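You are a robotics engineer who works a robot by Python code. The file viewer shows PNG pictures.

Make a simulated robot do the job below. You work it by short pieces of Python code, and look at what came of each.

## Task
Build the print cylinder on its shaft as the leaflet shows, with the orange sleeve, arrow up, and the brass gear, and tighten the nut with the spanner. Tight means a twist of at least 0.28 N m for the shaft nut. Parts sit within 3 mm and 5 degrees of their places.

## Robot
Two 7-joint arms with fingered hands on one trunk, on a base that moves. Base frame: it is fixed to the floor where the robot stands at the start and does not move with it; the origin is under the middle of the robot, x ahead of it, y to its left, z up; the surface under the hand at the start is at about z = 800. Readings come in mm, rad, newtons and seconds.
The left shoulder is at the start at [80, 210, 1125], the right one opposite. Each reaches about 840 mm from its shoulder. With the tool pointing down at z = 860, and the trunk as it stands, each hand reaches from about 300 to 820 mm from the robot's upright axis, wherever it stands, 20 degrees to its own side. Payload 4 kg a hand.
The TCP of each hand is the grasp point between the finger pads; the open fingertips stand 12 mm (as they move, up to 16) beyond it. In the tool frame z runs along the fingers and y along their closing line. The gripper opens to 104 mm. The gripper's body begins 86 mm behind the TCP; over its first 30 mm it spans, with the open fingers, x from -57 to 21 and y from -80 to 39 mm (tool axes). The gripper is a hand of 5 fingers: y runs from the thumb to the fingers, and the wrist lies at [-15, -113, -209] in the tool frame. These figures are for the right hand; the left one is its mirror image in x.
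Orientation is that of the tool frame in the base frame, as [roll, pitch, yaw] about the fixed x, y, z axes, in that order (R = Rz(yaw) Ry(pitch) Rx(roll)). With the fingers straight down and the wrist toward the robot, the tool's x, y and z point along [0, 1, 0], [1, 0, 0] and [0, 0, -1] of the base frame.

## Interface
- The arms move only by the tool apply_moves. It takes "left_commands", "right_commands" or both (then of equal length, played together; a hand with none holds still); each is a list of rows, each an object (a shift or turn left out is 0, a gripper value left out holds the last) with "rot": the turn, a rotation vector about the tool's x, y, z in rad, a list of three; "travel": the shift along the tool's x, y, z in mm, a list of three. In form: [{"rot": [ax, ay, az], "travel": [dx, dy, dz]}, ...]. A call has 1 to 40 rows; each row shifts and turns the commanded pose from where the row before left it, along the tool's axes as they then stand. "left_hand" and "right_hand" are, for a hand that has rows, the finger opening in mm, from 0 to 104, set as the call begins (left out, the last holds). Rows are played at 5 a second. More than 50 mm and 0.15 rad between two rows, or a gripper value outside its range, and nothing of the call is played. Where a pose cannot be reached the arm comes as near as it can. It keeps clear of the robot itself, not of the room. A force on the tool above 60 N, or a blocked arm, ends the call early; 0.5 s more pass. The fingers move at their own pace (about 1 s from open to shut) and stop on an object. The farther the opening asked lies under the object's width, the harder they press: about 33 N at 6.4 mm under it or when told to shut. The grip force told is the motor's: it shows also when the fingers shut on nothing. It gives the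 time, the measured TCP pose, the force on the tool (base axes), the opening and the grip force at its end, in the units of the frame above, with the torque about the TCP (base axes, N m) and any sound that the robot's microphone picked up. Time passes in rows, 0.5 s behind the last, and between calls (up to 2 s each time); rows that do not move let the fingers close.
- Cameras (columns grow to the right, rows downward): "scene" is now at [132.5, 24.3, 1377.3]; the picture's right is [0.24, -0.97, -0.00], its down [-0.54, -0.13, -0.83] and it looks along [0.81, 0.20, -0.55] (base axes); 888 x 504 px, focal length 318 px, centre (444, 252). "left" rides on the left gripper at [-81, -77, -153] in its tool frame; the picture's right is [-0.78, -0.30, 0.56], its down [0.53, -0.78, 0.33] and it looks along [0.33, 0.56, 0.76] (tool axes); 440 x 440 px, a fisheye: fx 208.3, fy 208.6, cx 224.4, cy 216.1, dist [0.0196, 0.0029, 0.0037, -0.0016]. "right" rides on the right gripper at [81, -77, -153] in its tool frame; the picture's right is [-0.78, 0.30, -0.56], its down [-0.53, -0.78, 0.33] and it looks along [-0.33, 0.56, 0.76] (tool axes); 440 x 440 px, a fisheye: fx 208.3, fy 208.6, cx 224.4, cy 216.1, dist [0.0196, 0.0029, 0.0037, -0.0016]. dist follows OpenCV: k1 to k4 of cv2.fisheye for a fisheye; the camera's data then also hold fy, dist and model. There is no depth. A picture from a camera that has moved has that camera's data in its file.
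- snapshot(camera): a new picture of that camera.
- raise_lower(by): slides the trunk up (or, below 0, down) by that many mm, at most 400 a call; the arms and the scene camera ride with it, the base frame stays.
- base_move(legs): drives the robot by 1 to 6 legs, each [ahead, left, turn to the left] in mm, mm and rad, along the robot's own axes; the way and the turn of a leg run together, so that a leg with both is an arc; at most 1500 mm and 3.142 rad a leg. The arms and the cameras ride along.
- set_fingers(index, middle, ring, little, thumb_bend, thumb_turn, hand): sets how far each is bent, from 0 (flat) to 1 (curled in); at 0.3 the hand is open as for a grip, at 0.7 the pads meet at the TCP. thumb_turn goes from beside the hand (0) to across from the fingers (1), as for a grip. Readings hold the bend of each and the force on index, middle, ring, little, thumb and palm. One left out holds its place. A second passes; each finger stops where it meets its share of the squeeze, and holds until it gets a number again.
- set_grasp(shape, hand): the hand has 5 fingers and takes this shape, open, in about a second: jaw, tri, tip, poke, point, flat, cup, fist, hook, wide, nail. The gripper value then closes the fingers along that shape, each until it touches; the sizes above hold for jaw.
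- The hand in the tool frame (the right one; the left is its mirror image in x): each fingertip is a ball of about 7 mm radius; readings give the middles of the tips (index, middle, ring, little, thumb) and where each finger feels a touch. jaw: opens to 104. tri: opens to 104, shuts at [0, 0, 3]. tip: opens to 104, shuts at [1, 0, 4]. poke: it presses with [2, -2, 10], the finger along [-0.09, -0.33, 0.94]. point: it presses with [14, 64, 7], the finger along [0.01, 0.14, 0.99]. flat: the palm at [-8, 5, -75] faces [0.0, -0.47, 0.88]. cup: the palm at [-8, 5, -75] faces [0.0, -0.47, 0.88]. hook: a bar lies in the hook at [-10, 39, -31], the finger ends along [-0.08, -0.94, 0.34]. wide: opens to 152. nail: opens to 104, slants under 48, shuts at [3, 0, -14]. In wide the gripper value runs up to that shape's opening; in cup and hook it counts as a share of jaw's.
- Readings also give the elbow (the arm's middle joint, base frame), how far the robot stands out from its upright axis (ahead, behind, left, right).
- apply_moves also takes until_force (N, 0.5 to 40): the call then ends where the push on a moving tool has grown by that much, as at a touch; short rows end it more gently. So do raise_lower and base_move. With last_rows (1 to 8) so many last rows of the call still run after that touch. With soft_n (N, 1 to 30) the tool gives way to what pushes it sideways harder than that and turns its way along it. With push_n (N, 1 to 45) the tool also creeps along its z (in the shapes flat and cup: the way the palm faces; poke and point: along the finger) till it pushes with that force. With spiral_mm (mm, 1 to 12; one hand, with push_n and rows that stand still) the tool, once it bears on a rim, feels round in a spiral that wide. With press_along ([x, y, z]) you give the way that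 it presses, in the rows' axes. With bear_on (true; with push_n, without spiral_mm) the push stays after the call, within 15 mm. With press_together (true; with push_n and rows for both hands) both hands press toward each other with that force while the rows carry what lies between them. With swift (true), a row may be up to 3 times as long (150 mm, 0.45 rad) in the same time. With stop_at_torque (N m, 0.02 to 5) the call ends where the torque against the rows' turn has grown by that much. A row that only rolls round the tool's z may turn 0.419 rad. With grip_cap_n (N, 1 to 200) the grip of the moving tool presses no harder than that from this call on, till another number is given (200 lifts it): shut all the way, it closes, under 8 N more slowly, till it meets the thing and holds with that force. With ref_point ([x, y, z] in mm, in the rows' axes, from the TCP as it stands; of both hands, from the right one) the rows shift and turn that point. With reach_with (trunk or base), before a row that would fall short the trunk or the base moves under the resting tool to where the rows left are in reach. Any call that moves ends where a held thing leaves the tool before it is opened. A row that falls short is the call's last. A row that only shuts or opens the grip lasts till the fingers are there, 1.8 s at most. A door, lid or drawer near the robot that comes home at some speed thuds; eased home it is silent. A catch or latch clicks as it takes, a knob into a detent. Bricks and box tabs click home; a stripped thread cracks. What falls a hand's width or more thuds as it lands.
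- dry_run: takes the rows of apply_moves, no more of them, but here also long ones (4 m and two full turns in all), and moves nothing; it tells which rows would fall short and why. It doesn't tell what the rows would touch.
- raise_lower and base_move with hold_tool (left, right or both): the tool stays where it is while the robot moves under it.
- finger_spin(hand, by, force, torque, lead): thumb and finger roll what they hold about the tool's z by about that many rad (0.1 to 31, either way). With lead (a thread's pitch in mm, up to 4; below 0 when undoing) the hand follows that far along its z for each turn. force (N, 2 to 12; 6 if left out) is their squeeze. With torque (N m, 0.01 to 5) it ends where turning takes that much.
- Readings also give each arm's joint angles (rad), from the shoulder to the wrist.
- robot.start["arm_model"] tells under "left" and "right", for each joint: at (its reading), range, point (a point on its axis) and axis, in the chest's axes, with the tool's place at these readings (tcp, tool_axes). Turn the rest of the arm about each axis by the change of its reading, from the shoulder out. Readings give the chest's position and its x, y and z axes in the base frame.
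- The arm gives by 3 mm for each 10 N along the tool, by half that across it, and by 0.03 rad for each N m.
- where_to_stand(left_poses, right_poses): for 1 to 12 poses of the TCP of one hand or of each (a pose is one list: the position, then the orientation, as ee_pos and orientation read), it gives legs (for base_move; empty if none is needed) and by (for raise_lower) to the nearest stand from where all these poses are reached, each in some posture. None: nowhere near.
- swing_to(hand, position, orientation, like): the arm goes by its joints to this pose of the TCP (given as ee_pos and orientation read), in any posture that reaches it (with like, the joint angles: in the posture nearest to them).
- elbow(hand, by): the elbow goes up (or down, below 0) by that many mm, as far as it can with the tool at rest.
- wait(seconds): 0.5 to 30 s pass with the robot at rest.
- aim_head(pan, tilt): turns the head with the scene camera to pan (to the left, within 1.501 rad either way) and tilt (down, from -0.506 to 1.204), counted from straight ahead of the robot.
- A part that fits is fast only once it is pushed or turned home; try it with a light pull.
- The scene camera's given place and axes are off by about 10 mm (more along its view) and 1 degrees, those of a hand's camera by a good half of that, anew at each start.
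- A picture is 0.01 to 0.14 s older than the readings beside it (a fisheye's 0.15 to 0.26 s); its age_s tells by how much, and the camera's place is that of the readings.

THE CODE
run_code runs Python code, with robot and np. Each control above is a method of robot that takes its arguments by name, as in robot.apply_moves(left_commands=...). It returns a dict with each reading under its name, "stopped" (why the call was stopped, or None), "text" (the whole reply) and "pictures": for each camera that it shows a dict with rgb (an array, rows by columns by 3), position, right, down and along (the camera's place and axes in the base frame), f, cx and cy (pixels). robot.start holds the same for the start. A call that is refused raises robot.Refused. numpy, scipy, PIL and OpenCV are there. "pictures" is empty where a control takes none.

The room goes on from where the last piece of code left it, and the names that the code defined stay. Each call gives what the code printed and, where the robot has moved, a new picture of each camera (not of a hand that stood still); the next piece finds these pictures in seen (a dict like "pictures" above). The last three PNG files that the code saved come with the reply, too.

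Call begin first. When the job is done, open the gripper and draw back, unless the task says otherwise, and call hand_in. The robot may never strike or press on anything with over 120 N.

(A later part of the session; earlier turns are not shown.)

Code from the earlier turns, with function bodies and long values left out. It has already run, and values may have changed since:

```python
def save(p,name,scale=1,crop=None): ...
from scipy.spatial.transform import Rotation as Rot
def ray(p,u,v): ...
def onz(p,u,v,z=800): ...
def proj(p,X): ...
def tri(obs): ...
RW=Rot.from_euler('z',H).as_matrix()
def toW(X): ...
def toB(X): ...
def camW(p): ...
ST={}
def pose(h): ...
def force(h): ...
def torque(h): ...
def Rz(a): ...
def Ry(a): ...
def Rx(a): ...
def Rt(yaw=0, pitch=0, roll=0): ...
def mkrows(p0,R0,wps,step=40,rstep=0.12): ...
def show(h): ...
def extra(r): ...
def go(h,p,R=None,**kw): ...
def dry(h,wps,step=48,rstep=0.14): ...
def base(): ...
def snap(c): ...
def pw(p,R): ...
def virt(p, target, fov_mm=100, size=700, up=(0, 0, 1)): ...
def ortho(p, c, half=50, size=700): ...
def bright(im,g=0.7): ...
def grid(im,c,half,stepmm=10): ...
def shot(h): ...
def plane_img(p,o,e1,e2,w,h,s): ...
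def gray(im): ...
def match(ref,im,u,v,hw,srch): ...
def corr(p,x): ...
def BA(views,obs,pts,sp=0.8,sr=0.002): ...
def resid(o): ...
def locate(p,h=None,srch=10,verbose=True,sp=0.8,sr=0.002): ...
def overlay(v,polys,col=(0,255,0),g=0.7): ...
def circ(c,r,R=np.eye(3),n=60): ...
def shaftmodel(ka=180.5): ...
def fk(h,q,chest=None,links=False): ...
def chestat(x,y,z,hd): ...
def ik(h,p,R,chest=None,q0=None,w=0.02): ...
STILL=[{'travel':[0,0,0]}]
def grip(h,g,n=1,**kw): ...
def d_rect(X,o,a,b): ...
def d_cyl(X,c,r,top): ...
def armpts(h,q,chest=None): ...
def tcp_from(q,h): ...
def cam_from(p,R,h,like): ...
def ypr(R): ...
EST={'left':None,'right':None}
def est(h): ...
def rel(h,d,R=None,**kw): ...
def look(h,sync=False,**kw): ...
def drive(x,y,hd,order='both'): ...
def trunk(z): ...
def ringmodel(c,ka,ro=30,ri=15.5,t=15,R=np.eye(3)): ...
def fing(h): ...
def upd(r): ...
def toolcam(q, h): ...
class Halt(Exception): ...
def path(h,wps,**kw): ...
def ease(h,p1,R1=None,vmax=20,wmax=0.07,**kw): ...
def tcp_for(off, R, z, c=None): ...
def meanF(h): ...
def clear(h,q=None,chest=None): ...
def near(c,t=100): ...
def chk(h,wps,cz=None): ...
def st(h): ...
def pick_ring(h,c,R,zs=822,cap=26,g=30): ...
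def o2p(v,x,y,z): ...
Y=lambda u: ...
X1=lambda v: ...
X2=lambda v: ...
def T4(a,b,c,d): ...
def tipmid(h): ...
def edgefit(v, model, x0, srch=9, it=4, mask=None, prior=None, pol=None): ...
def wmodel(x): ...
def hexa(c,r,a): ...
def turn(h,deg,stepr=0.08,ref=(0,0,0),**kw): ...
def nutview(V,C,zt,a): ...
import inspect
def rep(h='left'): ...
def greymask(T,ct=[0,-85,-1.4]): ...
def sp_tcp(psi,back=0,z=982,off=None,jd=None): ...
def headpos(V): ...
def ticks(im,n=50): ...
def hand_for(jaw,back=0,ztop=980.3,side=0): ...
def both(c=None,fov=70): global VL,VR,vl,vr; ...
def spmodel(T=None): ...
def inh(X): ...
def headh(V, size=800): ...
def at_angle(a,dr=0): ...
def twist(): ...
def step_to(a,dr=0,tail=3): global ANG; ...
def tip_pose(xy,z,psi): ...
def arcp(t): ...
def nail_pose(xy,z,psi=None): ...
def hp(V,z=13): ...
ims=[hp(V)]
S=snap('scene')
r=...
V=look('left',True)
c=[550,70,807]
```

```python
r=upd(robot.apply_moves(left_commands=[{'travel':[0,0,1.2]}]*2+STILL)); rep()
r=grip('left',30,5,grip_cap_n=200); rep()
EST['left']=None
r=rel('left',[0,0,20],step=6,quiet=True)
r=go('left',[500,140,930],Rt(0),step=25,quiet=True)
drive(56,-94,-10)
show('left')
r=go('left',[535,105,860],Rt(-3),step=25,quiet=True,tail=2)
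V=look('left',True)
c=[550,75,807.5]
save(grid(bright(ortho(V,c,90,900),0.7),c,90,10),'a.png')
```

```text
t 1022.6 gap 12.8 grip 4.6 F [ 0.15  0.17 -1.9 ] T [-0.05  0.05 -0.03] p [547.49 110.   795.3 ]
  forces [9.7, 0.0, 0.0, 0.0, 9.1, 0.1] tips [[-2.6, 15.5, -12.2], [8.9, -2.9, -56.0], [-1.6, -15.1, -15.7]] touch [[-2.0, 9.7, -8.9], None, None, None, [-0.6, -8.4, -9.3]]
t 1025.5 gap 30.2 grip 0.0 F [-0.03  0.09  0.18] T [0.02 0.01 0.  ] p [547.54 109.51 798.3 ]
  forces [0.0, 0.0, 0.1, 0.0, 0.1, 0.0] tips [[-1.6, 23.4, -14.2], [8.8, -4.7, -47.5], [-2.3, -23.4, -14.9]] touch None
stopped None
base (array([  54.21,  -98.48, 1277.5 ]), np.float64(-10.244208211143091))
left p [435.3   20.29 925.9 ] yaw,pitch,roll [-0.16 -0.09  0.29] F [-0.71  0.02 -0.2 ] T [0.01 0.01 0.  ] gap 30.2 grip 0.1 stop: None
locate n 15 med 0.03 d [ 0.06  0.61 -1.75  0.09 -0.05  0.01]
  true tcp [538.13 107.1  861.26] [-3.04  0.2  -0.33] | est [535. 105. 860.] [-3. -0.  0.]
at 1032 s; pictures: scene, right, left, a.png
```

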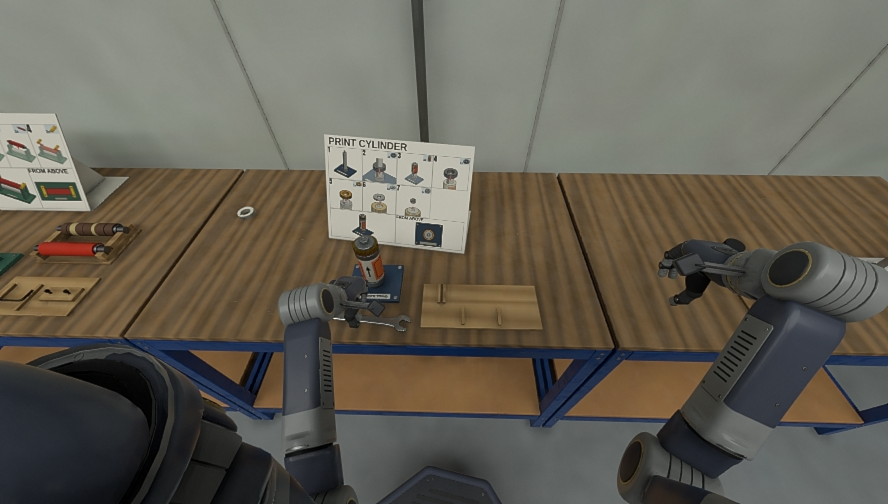

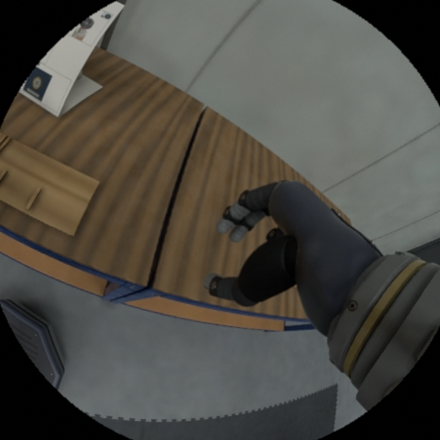

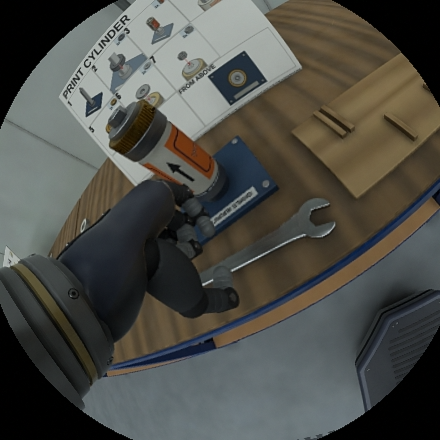

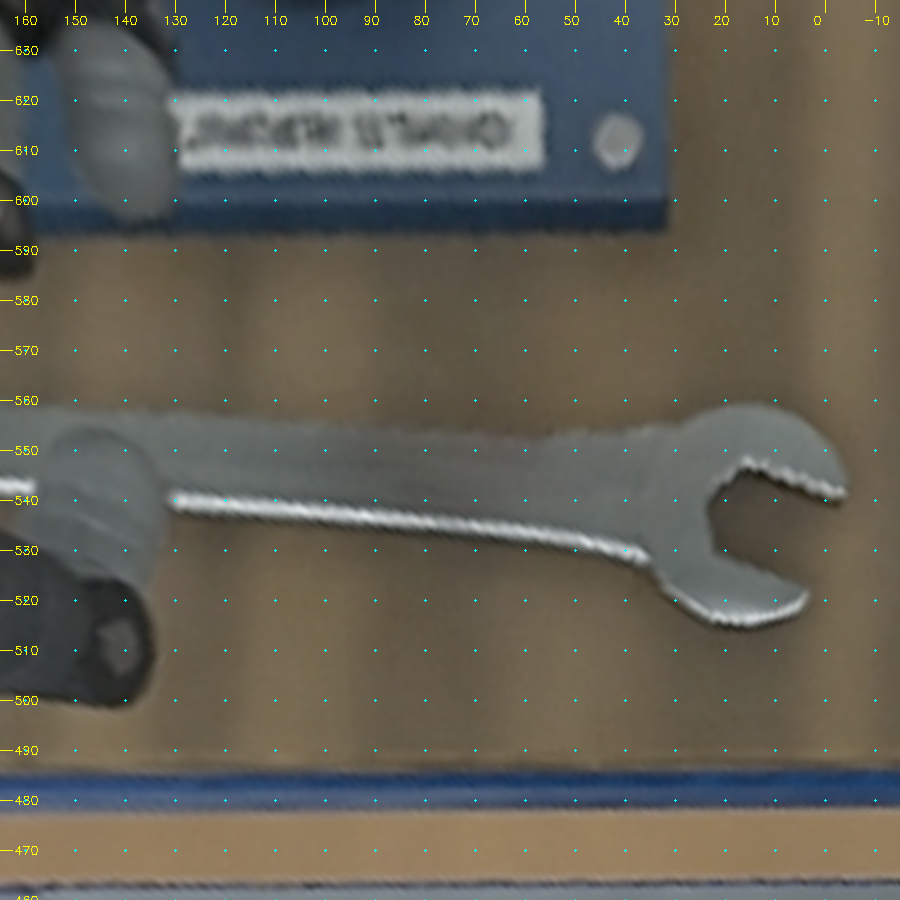

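```python
PSI=-4.2; G=np.array([545.6,102.5]); mid=np.array([-2.3,-0.25,-14])
r=path('left',[nail_pose(G,812)],step=12,tail=1,quiet=True)
V=look('left',True)
r=path('left',[nail_pose(G,800)],step=3,quiet=True,until_force=3)
r=path('left',[nail_pose(G,790)],step=1.2,until_force=2.5,quiet=True); rep()
r=upd(robot.apply_moves(left_commands=STILL*3,push_n=3)); rep()
r=upd(robot.apply_moves(left_commands=STILL*9,left_hand=0,grip_cap_n=5,push_n=3)); rep(); print(r['stopped'])
V=look('left'); ims=[hp(V)]
r=upd(robot.apply_moves(left_commands=[{'travel':[0,0,-4]}]*3+STILL*3)); rep(); print(r['stopped'])
EST['left']=None
V=look('left',True); ims.append(hp(V))
save(np.hstack(ims),'a.png')
```

```text
locate n 12 med 0.04 d [-0.6  -0.44 -0.73  0.1   0.07 -0.04]
  true tcp [545.1  105.31 812.72] [-4.08 -0.03  0.13] | est [546.02 104.78 812.  ] [-4.2 -0.   0. ]
t 1036.7 gap 30.1 grip 0.1 F [ 0.26 -0.18 -0.47] T [-0.04 -0.04  0.01] p [545.46 104.13 792.7 ]
  forces [1.9, 0.0, 0.1, 0.0, 0.0, 0.0] tips [[-1.7, 22.1, -14.5], [8.8, -4.7, -47.5], [-2.3, -23.4, -14.9]] touch [[-6.5, 18.7, -6.4], None, None, None, None]
t 1037.5 gap 29.3 grip 0.1 F [ 0.43 -0.2   2.54] T [-0.02 -0.07  0.02] p [545.53 103.91 793.1 ]
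  forces [3.3, 0.0, 0.0, 0.0, 0.0, 0.0] tips [[-1.7, 22.1, -14.5], [8.8, -4.7, -47.5], [-2.3, -23.4, -14.9]] touch [[-6.3, 17.1, -6.0], None, None, None, None]
t 1039.7 gap 14.5 grip 4.6 F [0.68 0.16 3.13] T [-0.   -0.01  0.02] p [545.52 103.77 792.9 ]
  forces [7.8, 0.0, 0.1, 0.0, 6.1, 0.0] tips [[-3.1, 13.9, -14.3], [7.3, -3.2, -56.6], [-2.1, -15.4, -15.6]] touch [[-4.2, 10.9, -12.2], None, None, None, [-3.2, -11.1, -13.1]]
None
locate n 9 med 0.02 d [ 0.05  0.4  -0.09 -0.02  0.04 -0.01]
  true tcp [546.1  104.12 794.72] [-4.05 -0.08  0.19] | est [545.52 103.77 792.9 ] [-4.11 -0.03  0.06]
t 1041.0 gap 13.3 grip 5.0 F [ 0.03 -0.09 -1.68] T [ 0.01  0.01 -0.01] p [546.08 103.47 805.2 ]
  forces [4.3, 0.0, 0.0, 0.0, 4.5, 0.0] tips [[-3.5, 12.7, -14.5], [7.3, -3.2, -56.6], [-2.8, -15.8, -14.3]] touch [[-1.9, 8.0, -12.4], None, None, None, [-1.2, -11.4, -6.9]]
None
locate n 12 med 0.05 d [-0.89 -0.18  0.01  0.07  0.06  0.01]
  true tcp [544.96 103.89 805.75] [-4.08 -0.18  0.16] | est [546.08 103.47 805.2 ] [-4.11 -0.15  0.06]
at 1041 s; pictures: scene, left, a.png
```

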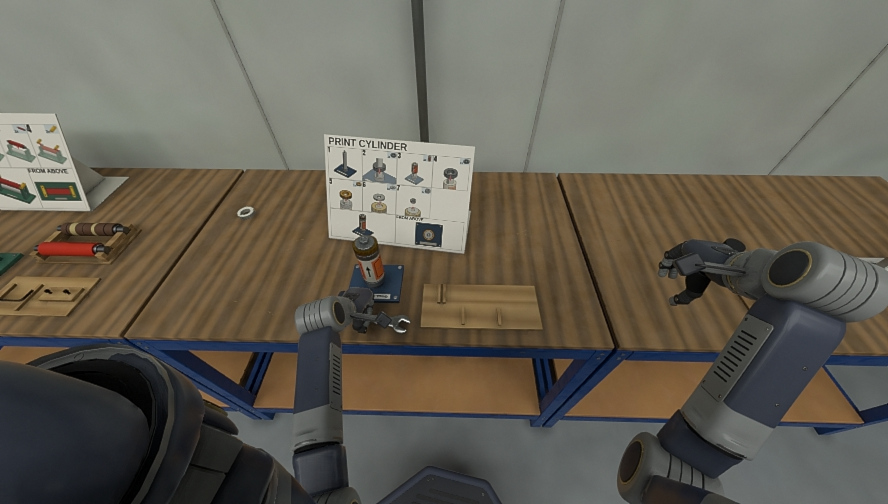

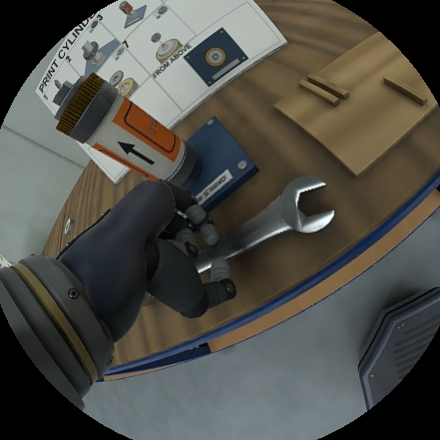

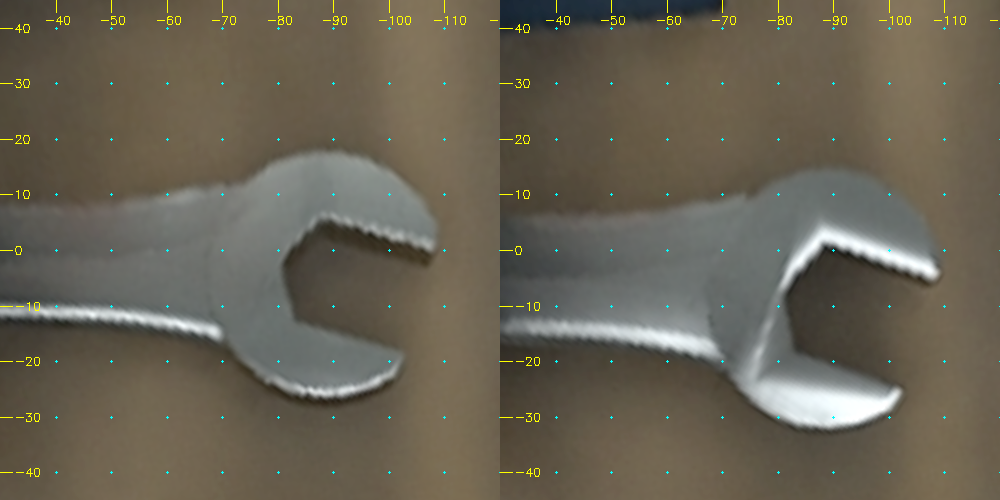

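```python
p,R=est('left'); R1=Rt(1.5)
n=17; s=(1-np.cos(np.pi*np.arange(1,n+1)/n))/2
wps=[(p+[0,0,5],R),(p+[0,0,12],R)]
p2=np.array([563.5,-186.4,827]); 
for i,t in enumerate(s):
    q=p+(p2-p)*t; q[2]=min(827,p[2]+12+4*(i+1)); q[0]=p[0]+(p2[0]-p[0])*np.clip((t-0.25)/0.6,0,1)
    wps.append((q,Rt(-4.1+5.6*t)))
wps+=[(p2-[0,0,4],R1),(p2-[0,0,9],R1),(p2-[0,0,12],R1)]
try:
    r=path('left',wps,step=40,quiet=True)
except Halt as e: print('HALT',e)
rep()
V=look('left',True)
c=[560,-215,822]
save(grid(bright(ortho(V,c,90,900),0.7),c,90,10),'a.png')
```

```text
t 1045.7 gap 13.2 grip 4.9 F [ 0.03 -0.09 -1.68] T [-0.01  0.02 -0.01] p [ 562.07 -187.02  815.3 ]
  forces [5.5, 0.1, 0.0, 0.1, 5.0, 0.0] tips [[-2.6, 12.7, -13.1], [7.3, -3.2, -56.6], [-1.6, -16.1, -14.6]] touch [[-2.1, 10.0, -10.9], None, None, None, [-0.2, -11.4, -8.0]]
locate n 21 med 0.03 d [-1.05 -0.42 -1.13 -0.01 -0.09 -0.08]
  true tcp [ 561.76 -186.04  817.5 ] [ 1.06  0.51 -0.22] | est [ 563.5 -186.4  815. ] [ 1.5 -0.   0. ]
at 1046 s; pictures: scene, left, a.png
```

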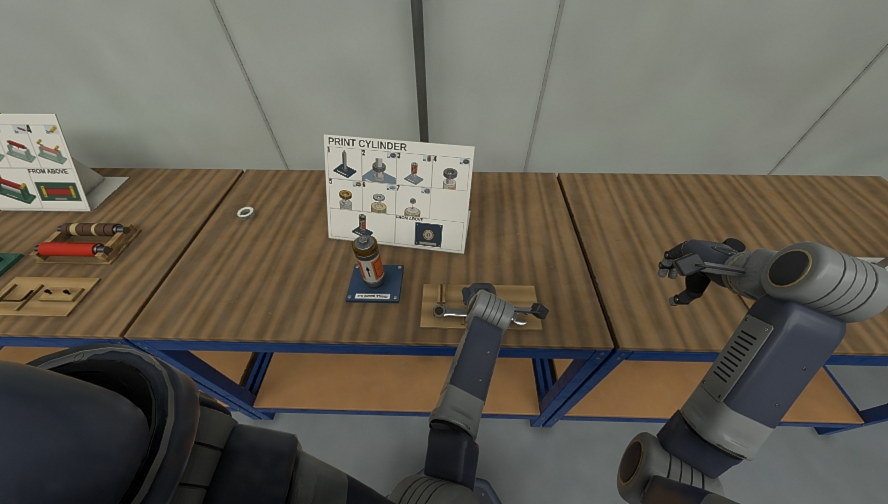

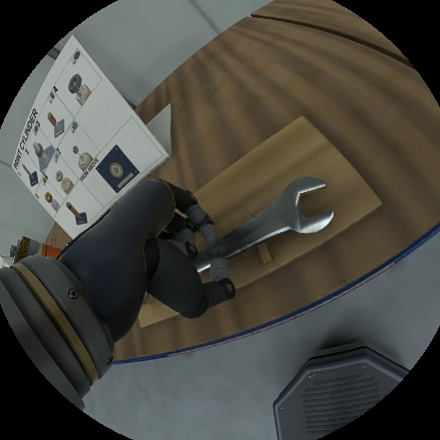

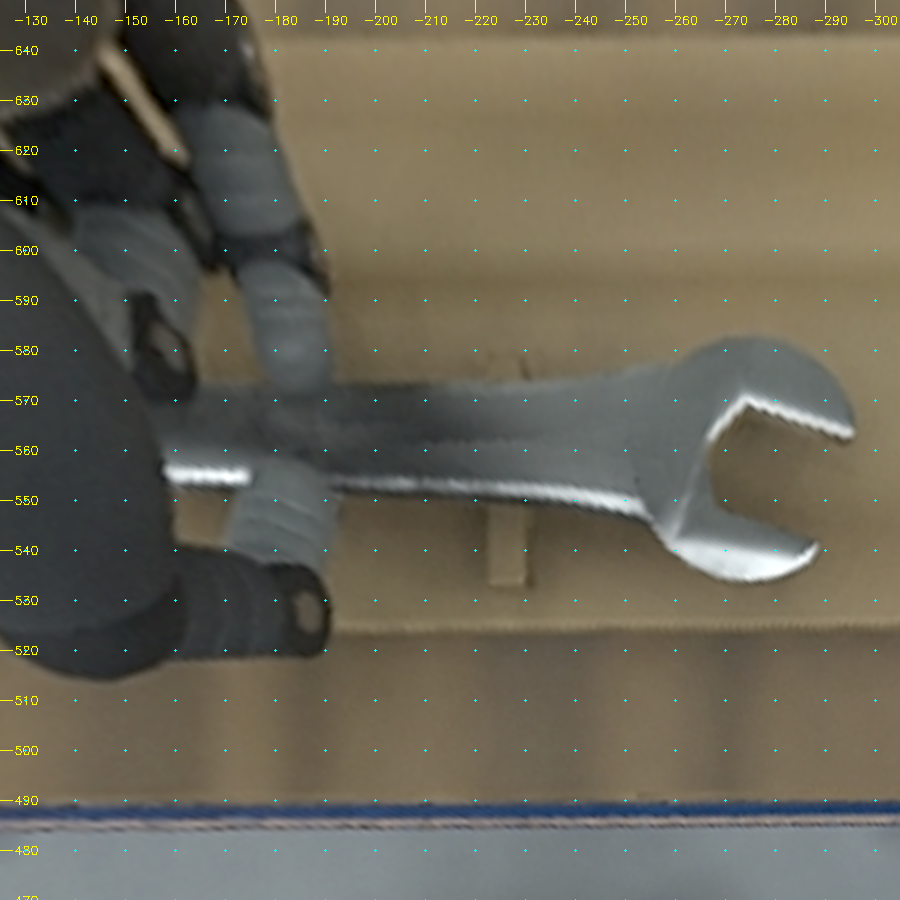

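```python
p,R=est('left')
r=go('left',p+[3,-1,-4],Rt(3.5),step=2.5,quiet=True)
for k in range(5):
    r=upd(robot.apply_moves(left_commands=[{'travel':[0,0,1.3]}]+STILL*2)); rep()
    if meanF('left')[2]>-0.3: break
r=grip('left',32,5,grip_cap_n=200); rep()
EST['left']=None
r=rel('left',[0,0,35],step=8,quiet=True,tail=1)
upd(robot.set_grasp(shape='tri',hand='left'))
r=grip('left',36,4)
V=look('left',True)
c=[560,-200,822.6]
save(grid(bright(ortho(V,c,110,1000),0.7),c,110,10),'a.png')
st('left')
```

```text
t 1048.0 gap 13.7 grip 4.9 F [ 0.08 -0.5  -0.29] T [0.02 0.03 0.  ] p [ 564.77 -186.68  810.6 ]
  forces [6.3, 0.0, 0.0, 0.1, 5.4, 0.1] tips [[-3.8, 14.3, -13.3], [7.3, -3.2, -56.6], [-2.0, -14.9, -15.1]] touch [[-2.6, 8.9, -10.5], None, None, None, [-1.1, -9.9, -8.3]]
t 1050.0 gap 30.8 grip 0.1 F [-0.08 -0.17  0.17] T [-0.03  0.02 -0.01] p [ 565.03 -187.54  809.7 ]
  forces [0.0, 0.0, 0.0, 0.0, 0.0, 0.0] tips [[-2.0, 23.0, -12.9], [7.8, -3.9, -47.9], [-1.6, -23.7, -14.7]] touch None
locate n 20 med 0.03 d [ 0.04  0.9  -0.56 -0.03  0.   -0.01]
  true tcp [ 566.57 -187.43  845.35] [ 3.82 -0.32  0.08] | est [ 565.03 -187.54  844.7 ] [ 3.85 -0.32  0.06]
  q [1.801, -0.749, -1.794, 1.297, -0.995, -0.925, 0.459] {'tray': (90, 'hand')} chest z 1279.1
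at 1055 s; pictures: scene, left, a.png
```

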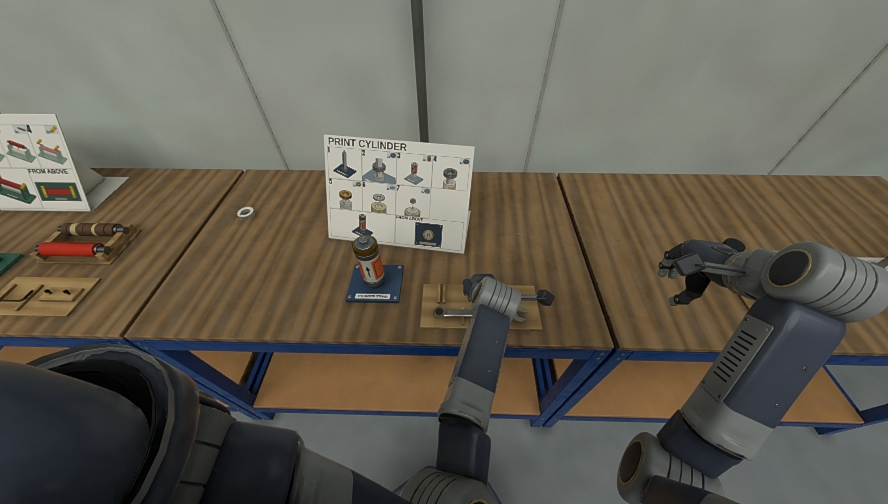

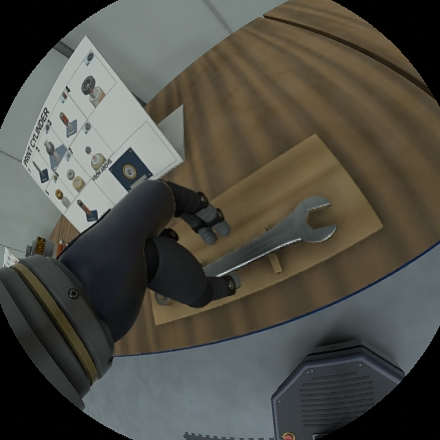

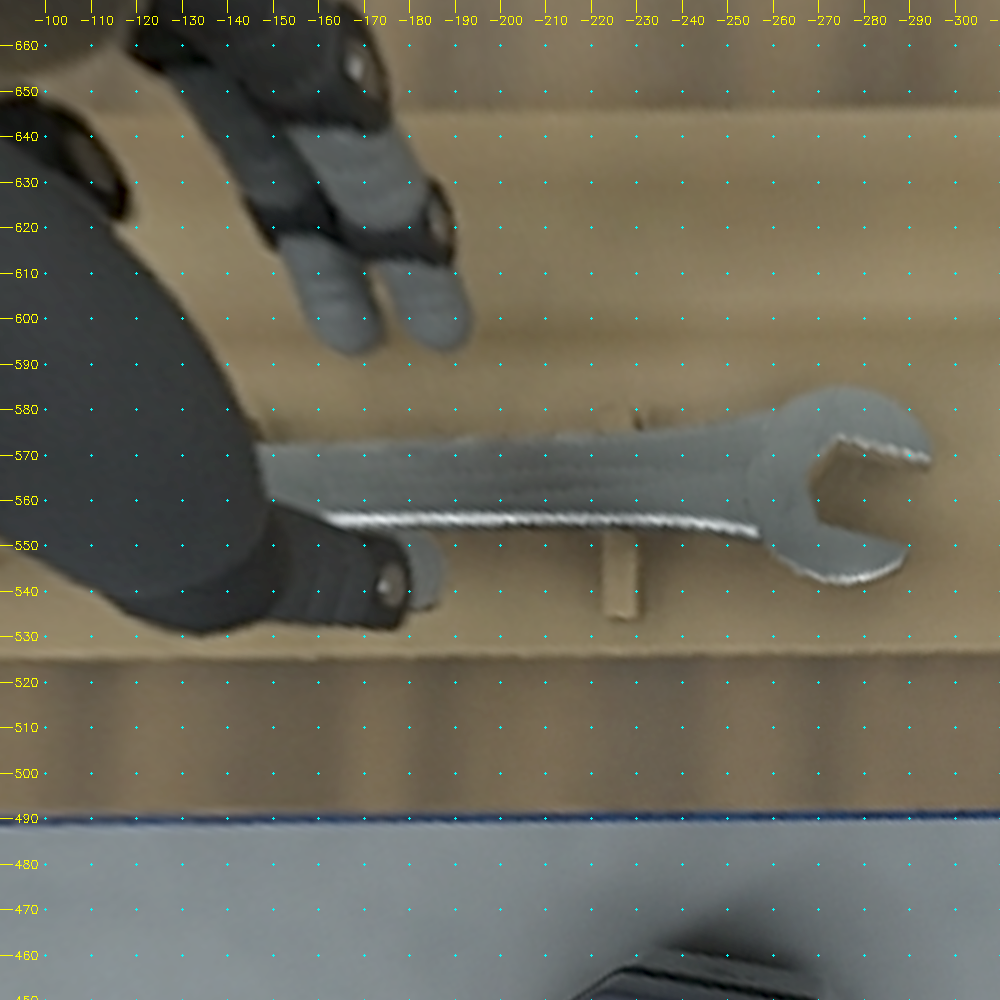

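```python
am=robot.start['arm_model']['right']; print([j['range'] for j in am['joints']] if 'joints' in am else am)
print('left')
chk('left',[([563.7,-186.5,824],Rt(0)),([566,-186.5,833],Rt(0,25)),([567,-186.5,833],Rt(0,45)),([567,-186.5,833],Rt(0,55)),([540,-186.5,855],Rt(0,55))])
print('right')
chk('right',[([570,-300,930],Rt(0,-10)),([570,-245,833],Rt(0,-15)),([570,-245,833],Rt(0,-25)),([570,-245,833],Rt(0,-35)),([568,-245,833],Rt(0,0)),([565,-245,830],Rt(0,35)),([565,-245,830],Rt(0,50))])
print(ST['stands out'], toW(ST['left_elbow']))
```

```text
{'at': [0.40369, 1.03463, -0.34697, 1.7195, 0.40911, -2.00992, 0.19251], 'range': [[-1.8675, 1.8675], [-1.15192, 2.16421], [-2.56563, 2.56563], [0.03491, 2.56563], [-2.86234, 2.86234], [-2.00713, 2.00713], [-3.00197, 3.00197]], 'point': [[76.6, -210.1, 70.3], [76.8, -210.1, 0.3], [148.1, -240.5, -45.5], [302.9, -313.9, -168.5], [328.7, -291.0, -76.7], [420.4, -255.8, 102.1], [462.8, -255.8, 46.4]], 'axis': [[0.0029, 0.0001, -1.0], [-0.3928, -0.9196, -0.0012], [0.792, -0.3376, -0.5086], [-0.2105, -0.9331, 0.2916], [0.4495, 0.1725, 0.8765], [0.1522, -0.9816, 0.1152], [0.6056, 0.0006, -0.7958]], 'slides': [False, False, False, False, False, False, False], 'tcp': [534.9, -240.7, -106.6], 'tool_axes': [[0.0, 1.0, 0.0007], [1.0, 0.0, 0.0048], [0.0048, 0.0007, -1.0]]}
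left
[ 564. -186.  824.] 0.0 [ 1.8  -0.7  -1.78  1.27 -0.92 -0.86  0.4 ] {'bench': (95, 'hand'), 'tray': (68, 'hand')}
[ 566. -186.  833.] 0.0 [ 1.52 -0.38 -1.89  1.29 -1.32 -0.68  1.16] {'bench': (79, 'hand'), 'tray': (61, 'hand')}
[ 567. -186.  833.] 0.0 [ 1.58 -0.24 -2.16  1.08 -1.91 -0.84  1.92] {'bench': (50, 'hand'), 'tray': (49, 'hand')}
[ 567. -186.  833.] 0.0 [ 1.7  -0.25 -2.27  0.9  -2.2  -0.99  2.21] {'bench': (35, 'hand'), 'tray': (45, 'hand')}
[ 540. -186.  855.] 0.0 [ 1.53 -0.16 -2.29  1.06 -1.99 -1.06  2.06] {'bench': (68, 'hand'), 'tray': (79, 'hand')}
right
[ 570 -300  930] 0.0 [-0.04  0.54 -0.21  1.47  0.08 -1.53  0.08] {}
[ 570 -245  833] 0.0 [-0.16  0.52 -0.25  1.19  0.04 -1.32  0.22] {'tray': (81, 'hand')}
[ 570 -245  833] 0.0 [-0.18  0.66 -0.23  0.99  0.1  -1.43  0.2 ] {'tray': (80, 'hand')}
[ 570 -245  833] 0.0 [-0.21  0.82 -0.21  0.72  0.15 -1.5   0.17] {'tray': (75, 'hand')}
[ 568 -245  833] 0.0 [-0.16  0.3  -0.22  1.39 -0.08 -1.06  0.24] {'tray': (77, 'hand')}
[ 565 -245  830] 0.0 [-0.11 -0.05 -0.27  1.4  -1.09 -0.22  1.12] {'bench': (62, 'hand'), 'tray': (53, 'hand')}
[ 565 -245  830] 0.0 [-0.38 -0.06 -0.03  1.22 -2.56 -0.43  2.61] {'bench': (41, 'hand'), 'tray': (47, 'hand')}
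[581.0, 270.0, 294.0, 378.0] [ 159.9  -105.27 1055.6 ]
at 1055 s; pictures: none, as the robot has not moved
```

```python
c0,C0=toW(ST['chest position']),RW.T@np.array(ST['chest axes']).T; b0,a0=base()
def chest_at(x,y,hd,z):
    Rr=Rz(hd-a0); c=np.array([x,y,0])+Rr@(c0-np.array([b0[0],b0[1],0])); c[2]=z
    return c,Rr@C0
LW=[([563.7,-186.5,824],Rt(0)),([567,-186.5,833],Rt(0,30)),([567,-186.5,833],Rt(0,52)),([510,-150,880],Rt(0,50))]
RWp=[([570,-300,930],Rt(0,-10)),([570,-245,833],Rt(0,-35)),([568,-245,833],Rt(0,0)),([565,-245,830],Rt(0,30))]
for stn in ((30,-220,0,1240),(0,-230,0,1200),(30,-200,-5,1200),(60,-230,0,1278)):
    ch=chest_at(*stn); print(stn)
    for h,W,q in (('left',LW,[0.4,0.5,-0.6,1.5,0,-1.2,0.3]),('right',RWp,[0,0.5,-0.2,1.4,0,-1.4,0.1])):
        for p,R in W:
            q,e=ik(h,np.array(p,float),R,ch,q); print('  ',h,round(e,1),q.round(2),near(clear(h,q,ch)))
```

```text
(30, -220, 0, 1240)
   left 0.0 [ 0.06  0.44 -0.71  1.4  -0.11 -1.23  0.69] {'bench': (95, 'hand'), 'tray': (68, 'hand')}
   left 0.0 [ 0.11  0.1  -0.74  1.48 -0.88 -0.72  1.09] {'bench': (72, 'hand'), 'tray': (57, 'hand')}
   left 0.0 [ 0.13  0.02 -0.78  1.26 -1.9  -0.69  2.02] {'bench': (39, 'hand'), 'tray': (46, 'hand')}
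   left 0.0 [ 0.15 -0.29 -0.57  1.65 -1.97 -0.44  1.86] {}
   right 0.0 [-0.15  0.63 -0.21  1.49 -0.03 -1.66  0.33] {}
   right 0.0 [-0.28  0.89 -0.14  0.73  0.09 -1.58  0.37] {'tray': (75, 'hand')}
   right 0.0 [-0.29  0.41 -0.23  1.39 -0.23 -1.23  0.54] {'tray': (77, 'hand')}
   right 0.0 [-0.33  0.09 -0.28  1.47 -0.92 -0.71  1.08] {'bench': (69, 'hand'), 'tray': (56, 'hand')}
(0, -230, 0, 1200)
   left 0.0 [ 0.05  0.56 -0.66  1.38 -0.03 -1.3   0.63] {'bench': (95, 'hand'), 'tray': (68, 'hand')}
   left 0.0 [ 0.11  0.21 -0.71  1.53 -0.7  -0.78  0.93] {'bench': (72, 'hand'), 'tray': (57, 'hand')}
   left 0.0 [ 0.22  0.08 -0.82  1.35 -1.71 -0.61  1.83] {'bench': (39, 'hand'), 'tray': (46, 'hand')}
   left 0.0 [ 0.27 -0.22 -0.65  1.74 -1.58 -0.37  1.47] {}
   right 0.0 [-0.17  0.79 -0.19  1.37 -0.02 -1.71  0.33] {}
   right 0.0 [-0.3   1.06 -0.11  0.56  0.09 -1.58  0.36] {'tray': (75, 'hand')}
   right 0.0 [-0.3   0.55 -0.22  1.33 -0.2  -1.31  0.52] {'tray': (77, 'hand')}
   right 0.0 [-0.33  0.21 -0.29  1.47 -0.79 -0.78  0.94] {'bench': (69, 'hand'), 'tray': (56, 'hand')}
(30, -200, -5, 1200)
   left 0.0 [ 0.1   0.46 -0.69  1.53 -0.12 -1.38  0.69] {'bench': (95, 'hand'), 'tray': (68, 'hand')}
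   left 0.0 [ 0.13  0.09 -0.73  1.63 -0.82 -0.85  0.99] {'bench': (72, 'hand'), 'tray': (57, 'hand')}
   left 0.0 [ 0.09 -0.04 -0.68  1.44 -1.77 -0.69  1.81] {'bench': (39, 'hand'), 'tray': (46, 'hand')}
   left 0.0 [ 0.11 -0.32 -0.55  1.8  -1.71 -0.52  1.57] {}
   right 0.0 [-0.19  0.75 -0.21  1.46  0.01 -1.74  0.29] {}
   right 0.0 [-0.33  0.98 -0.15  0.72  0.11 -1.65  0.34] {'tray': (75, 'hand')}
   right 0.0 [-0.32  0.49 -0.24  1.42 -0.18 -1.32  0.47] {'tray': (77, 'hand')}
   right 0.0 [-0.35  0.14 -0.29  1.56 -0.75 -0.75  0.87] {'bench': (69, 'hand'), 'tray': (56, 'hand')}
(60, -230, 0, 1278)
   left 0.0 [ 0.13  0.3  -0.75  1.43 -0.19 -1.14  0.69] {'bench': (95, 'hand'), 'tray': (68, 'hand')}
   left 0.0 [ 0.84  0.35 -1.84  1.45 -0.87 -0.92  1.52] {'bench': (72, 'hand'), 'tray': (57, 'hand')}
   left 0.0 [ 0.69  0.41 -2.    1.18 -1.36 -1.17  2.13] {'bench': (39, 'hand'), 'tray': (46, 'hand')}
   left 0.0 [ 0.97  0.61 -2.44  1.58 -1.19 -1.37  2.02] {}
   right 0.0 [-0.16  0.49 -0.24  1.56 -0.07 -1.6   0.38] {}
   right 0.0 [-0.3   0.77 -0.16  0.8   0.1  -1.54  0.42] {'tray': (75, 'hand')}
   right 0.0 [-0.33  0.31 -0.25  1.39 -0.29 -1.15  0.63] {'tray': (77, 'hand')}
   right 0.0 [-0.37  0.03 -0.31  1.4  -1.11 -0.7   1.31] {'bench': (69, 'hand'), 'tray': (56, 'hand')}
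at 1055 s; pictures: none, as the robot has not moved
```

```python
r=path('left',[([560,-170,900],Rt(0)),([490,-20,1010],Rt(0))],step=30,quiet=True)
drive(45,-220,0)
trunk(1240)
show('left'); st('left'); show('right'); st('right')
r=upd(robot.elbow(hand='left',by=120)); st('left'); print(toW(ST['left_elbow']))
r=upd(robot.aim_head(pan=0.0,tilt=0.8))
r=path('left',[([563,-170,900],Rt(0.7))],step=25,tail=2,quiet=True); st('left')
r=path('right',[([560,-400,960],Rt(0,-5))],step=30,tail=2,quiet=True); st('right')
V=look('left',True); VR=look('right',True)
```

```text
stopped None
base (array([  46.81, -221.35, 1279.7 ]), np.float64(0.2555361652022764))
base (array([  45.77, -220.68, 1241.9 ]), np.float64(0.23934067418061356)) None
left p [457.06 -66.28 967.6 ] yaw,pitch,roll [10.55 -0.09  0.11] F [ 0.46  0.98 -0.4 ] T [ 0.04 -0.01 -0.02] gap 33.4 grip 0.1 stop: None
  q [1.7, -0.689, -1.712, 2.204, -0.66, -1.504, -0.251] {} chest z 1241.9
right p [ 552.69 -533.16 1009.5 ] yaw,pitch,roll [ 0.42  5.08 -0.12] F [0.57 0.26 0.1 ] T [-0.   -0.03  0.  ] gap 40.3 grip 0.0 stop: None
  q [0.375, 0.527, 0.014, 1.888, 0.253, -1.717, -0.264] {} chest z 1241.9
  q [1.693, -1.147, -1.477, 2.206, -0.82, -1.203, -0.597] {} chest z 1239.4
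[ 137.62 -285.32 1117.9 ]
  q [1.833, -0.92, -1.709, 1.649, -0.77, -1.098, -0.258] {} chest z 1240.1
  q [0.077, 0.506, -0.154, 1.792, 0.03, -1.735, 0.099] {} chest z 1240.1
locate n 16 med 0.03 d [-0.14  0.49 -0.56  0.01 -0.02 -0.04]
  true tcp [ 563.44 -168.77  903.64] [ 0.79 -0.03  0.28] | est [ 563. -170.  900.] [ 0.7 -0.   0. ]
locate: too few 3
  true tcp [ 559.6  -399.7   959.58] [-0.14 -5.07  0.12] | est [ 560. -400.  960.] [ 0. -5.  0.]
at 1067 s; pictures: scene, right, left
```

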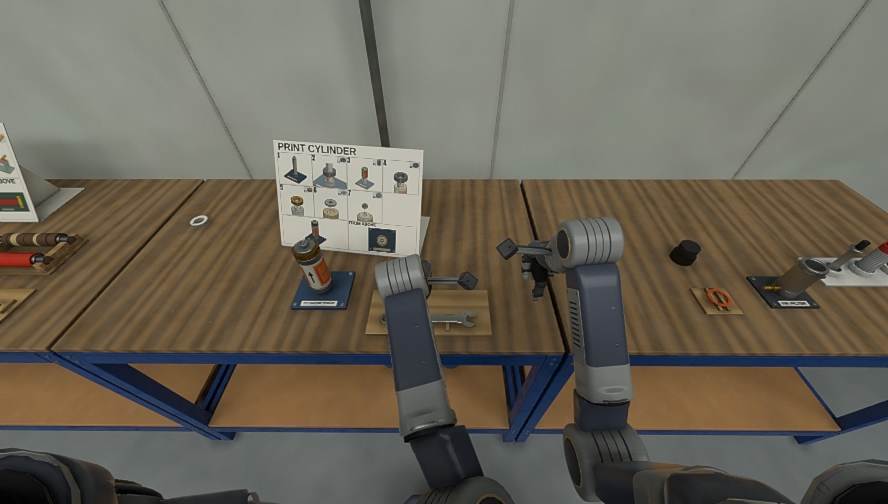

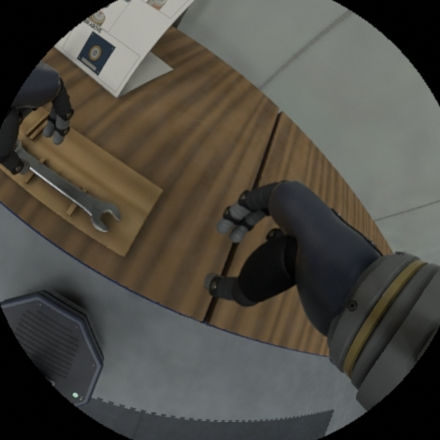

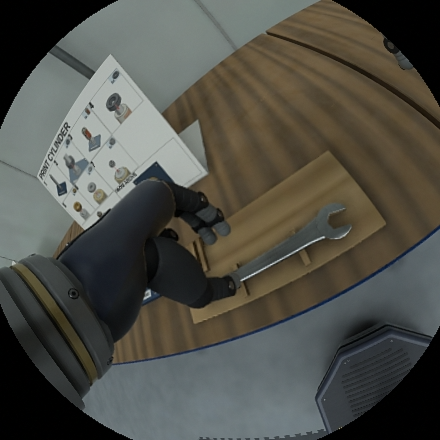

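```python
r=path('left',[([540,-150,960],Rt(0)),([480,-120,1060],Rt(0,15))],step=30,quiet=True); st('left')
qa=np.array(ST['left_joint angles'])
pT=np.array([480,-120,1060.]); RT=Rt(0,15)
qb,e=ik('left',pT,RT,None,[0.2,0.5,-0.6,1.9,-0.1,-1.5,0.6]); print(qb.round(2),e)
for t in np.linspace(0,1,7):
    q=qa+(qb-qa)*t; print(fk('left',q,None)[0].round(),near(clear('left',q)))
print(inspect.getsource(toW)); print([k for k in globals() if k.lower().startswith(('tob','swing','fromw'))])
```

```text
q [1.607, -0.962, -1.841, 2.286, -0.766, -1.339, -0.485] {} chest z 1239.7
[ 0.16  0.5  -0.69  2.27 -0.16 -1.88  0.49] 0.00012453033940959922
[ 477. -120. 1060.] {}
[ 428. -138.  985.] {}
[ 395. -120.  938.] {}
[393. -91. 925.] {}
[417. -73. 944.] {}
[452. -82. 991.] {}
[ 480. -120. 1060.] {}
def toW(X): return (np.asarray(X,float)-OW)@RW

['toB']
at 1069 s; pictures: scene, left
```

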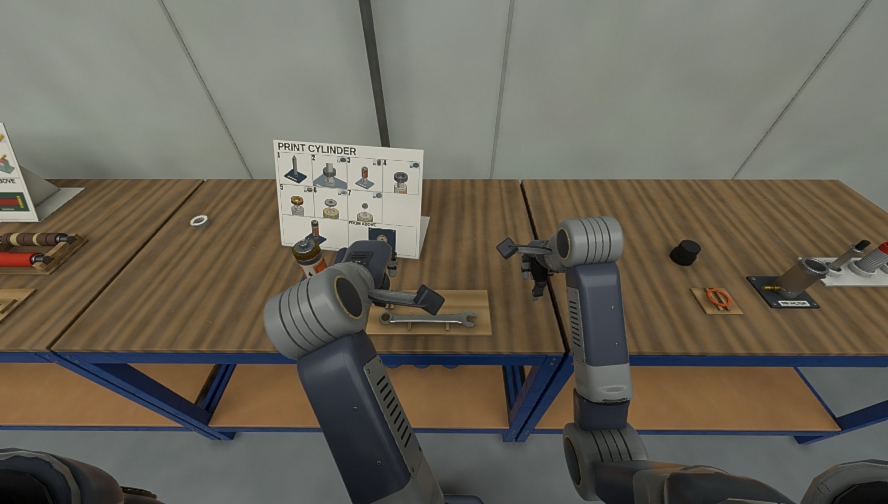

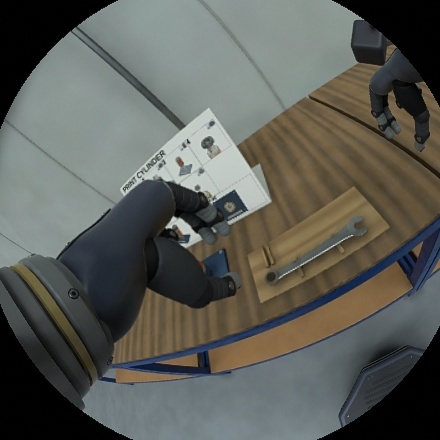

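```python
RB=RW@RT
r=upd(robot.swing_to(hand='left',position=[float(v) for v in toB(pT)],orientation=[float(v) for v in Rot.from_matrix(RB).as_euler('xyz')],like=[float(v) for v in qb]))
print(r['stopped']); EST['left']=None; show('left'); st('left')
r=path('left',[([545,-170,930],Rt(0.7)),([563.7,-187,860],Rt(0.7))],step=25,tail=2,quiet=True); st('left')
V=look('left',True)
c=[560,-215,822.6]
save(grid(bright(ortho(V,c,85,900),0.7),c,85,10),'a.png')
```

```text
None
left p [ 480.42 -119.65 1058.8 ] yaw,pitch,roll [-0.14 15.16 -0.06] F [ 0.56 -0.16 -0.7 ] T [ 0.01  0.01 -0.02] gap 33.4 grip 0.1 stop: None
  q [1.613, -0.969, -1.85, 2.285, -0.777, -1.344, -0.487] {} chest z 1239.7
  q [1.787, -0.824, -1.684, 1.562, -0.733, -1.005, -0.147] {} chest z 1239.6
locate n 19 med 0.03 d [ 0.24  0.6  -0.76 -0.14 -0.04 -0.05]
  true tcp [ 560.38 -184.97  860.51] [ 0.69 -0.08  0.22] | est [ 563.7 -187.   860. ] [ 0.7 -0.   0. ]
at 1072 s; pictures: scene, left, a.png
```

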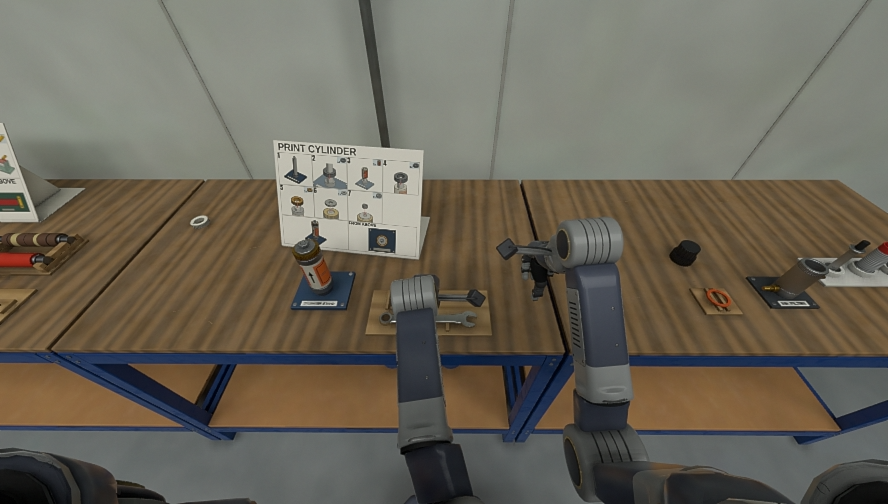

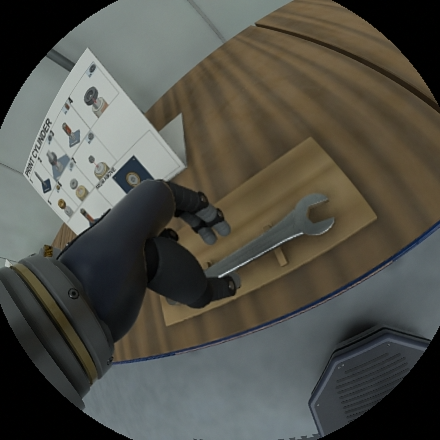

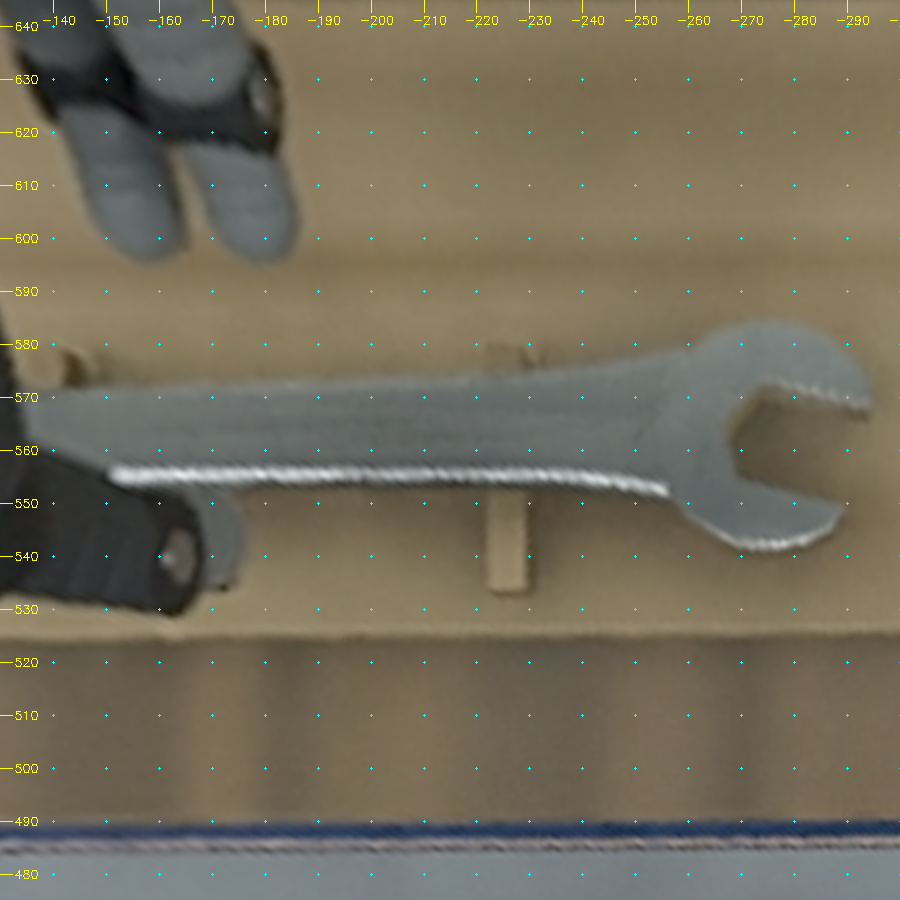

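```python
r=path('left',[([540,-150,960],Rt(0)),([480,-120,1060],Rt(0,15))],step=30,quiet=True)
qa=np.array(ST['left_joint angles'])
pT=np.array([470,20,1080.]); RT=Rt(-10,20)
qb,e=ik('left',pT,RT,None,[0.1,0.6,-0.2,2.0,-0.1,-1.5,0.3]); print(qb.round(2),e)
for t in np.linspace(0,1,7):
    q=qa+(qb-qa)*t; print(fk('left',q,None)[0].round(),near(clear('left',q)))
try:
    r=upd(robot.swing_to(hand='left',position=[float(v) for v in toB(pT)],orientation=[float(v) for v in Rot.from_matrix(RW@RT).as_euler('xyz')],like=[float(v) for v in qb]))
    print(r['stopped']); extra(r)
except robot.Refused as e: print('refused',e)
EST['left']=None; show('left'); st('left'); print(toW(ST['left_elbow']))
```

```text
[ 0.41  0.38  0.    2.36  0.5  -1.8  -0.22] 0.0003858326890189907
[ 480. -122. 1063.] {}
[ 430. -120.  971.] {}
[394. -81. 920.] {}
[387. -28. 911.] {}
[408.  13. 940.] {}
[442.  31. 999.] {}
[ 470.   20. 1080.] {}
refused it found no way there; nothing moved
left p [ 483.24 -122.36 1060.1 ] yaw,pitch,roll [ 0.31 14.82 -0.06] F [-0.08 -0.35  0.2 ] T [ 0.02 -0.02 -0.02] gap 33.4 grip 0.0 stop: None
  q [1.63, -0.958, -1.874, 2.269, -0.784, -1.356, -0.461] {} chest z 1239.6
[ 120.69 -252.25 1065.1 ]
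at 1074 s; pictures: scene, left
```

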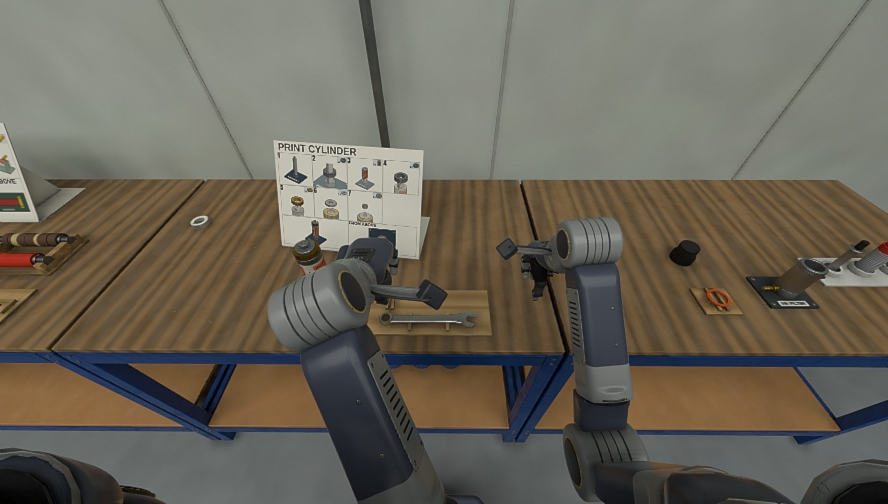

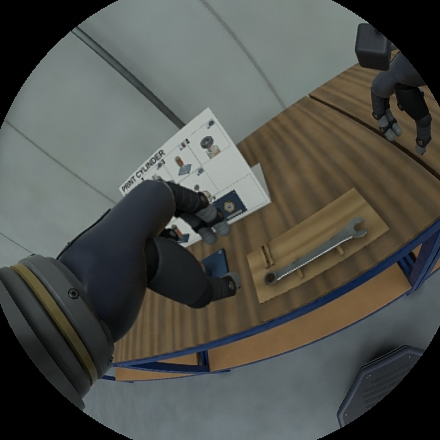

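```python
qa=np.array(ST['left_joint angles']); pA,RA=pose('left')
pT=np.array([490,0,1070.]); RT=Rt(0,20)
qb,e=ik('left',pT,RT,None,[0.1,0.6,-0.4,2.0,-0.1,-1.5,0.3]); print(qb.round(2),e)
for t in (0.25,0.5,0.75,1.0):
    p=pA+(pT-pA)*t; R=Rt(0,15+5*t)
    q,e=ik('left',p,R,None,qa+(qb-qa)*t); print('aim',q.round(2),round(e,2))
    try:
        r=upd(robot.swing_to(hand='left',position=[float(v) for v in toB(p)],orientation=[float(v) for v in Rot.from_matrix(RW@R).as_euler('xyz')],like=[float(v) for v in q]))
        print(r['stopped']); st('left'); print(toW(ST['left_elbow']))
    except robot.Refused as e: print('refused',e); break
EST['left']=None; show('left')
```

```text
[ 0.36  0.34 -0.24  2.36  0.15 -1.69  0.01] 0.00023987599733240375
aim [ 1.75 -0.9  -1.87  2.31 -0.64 -1.43 -0.54] 0.0
None
  q [1.705, -1.012, -1.803, 2.318, -0.686, -1.36, -0.637] {} chest z 1239.7
[ 138.51 -261.58 1078.3 ]
aim [ 0.5   0.46 -0.76  2.34  0.03 -1.77  0.37] 0.0
refused it found no way there; nothing moved
left p [ 485.2   -91.57 1063.1 ] yaw,pitch,roll [ 0.05 16.08  0.06] F [ 0.55 -0.58 -0.3 ] T [-0.01  0.01  0.03] gap 33.4 grip 0.1 stop: None
at 1075 s; pictures: scene, left
```

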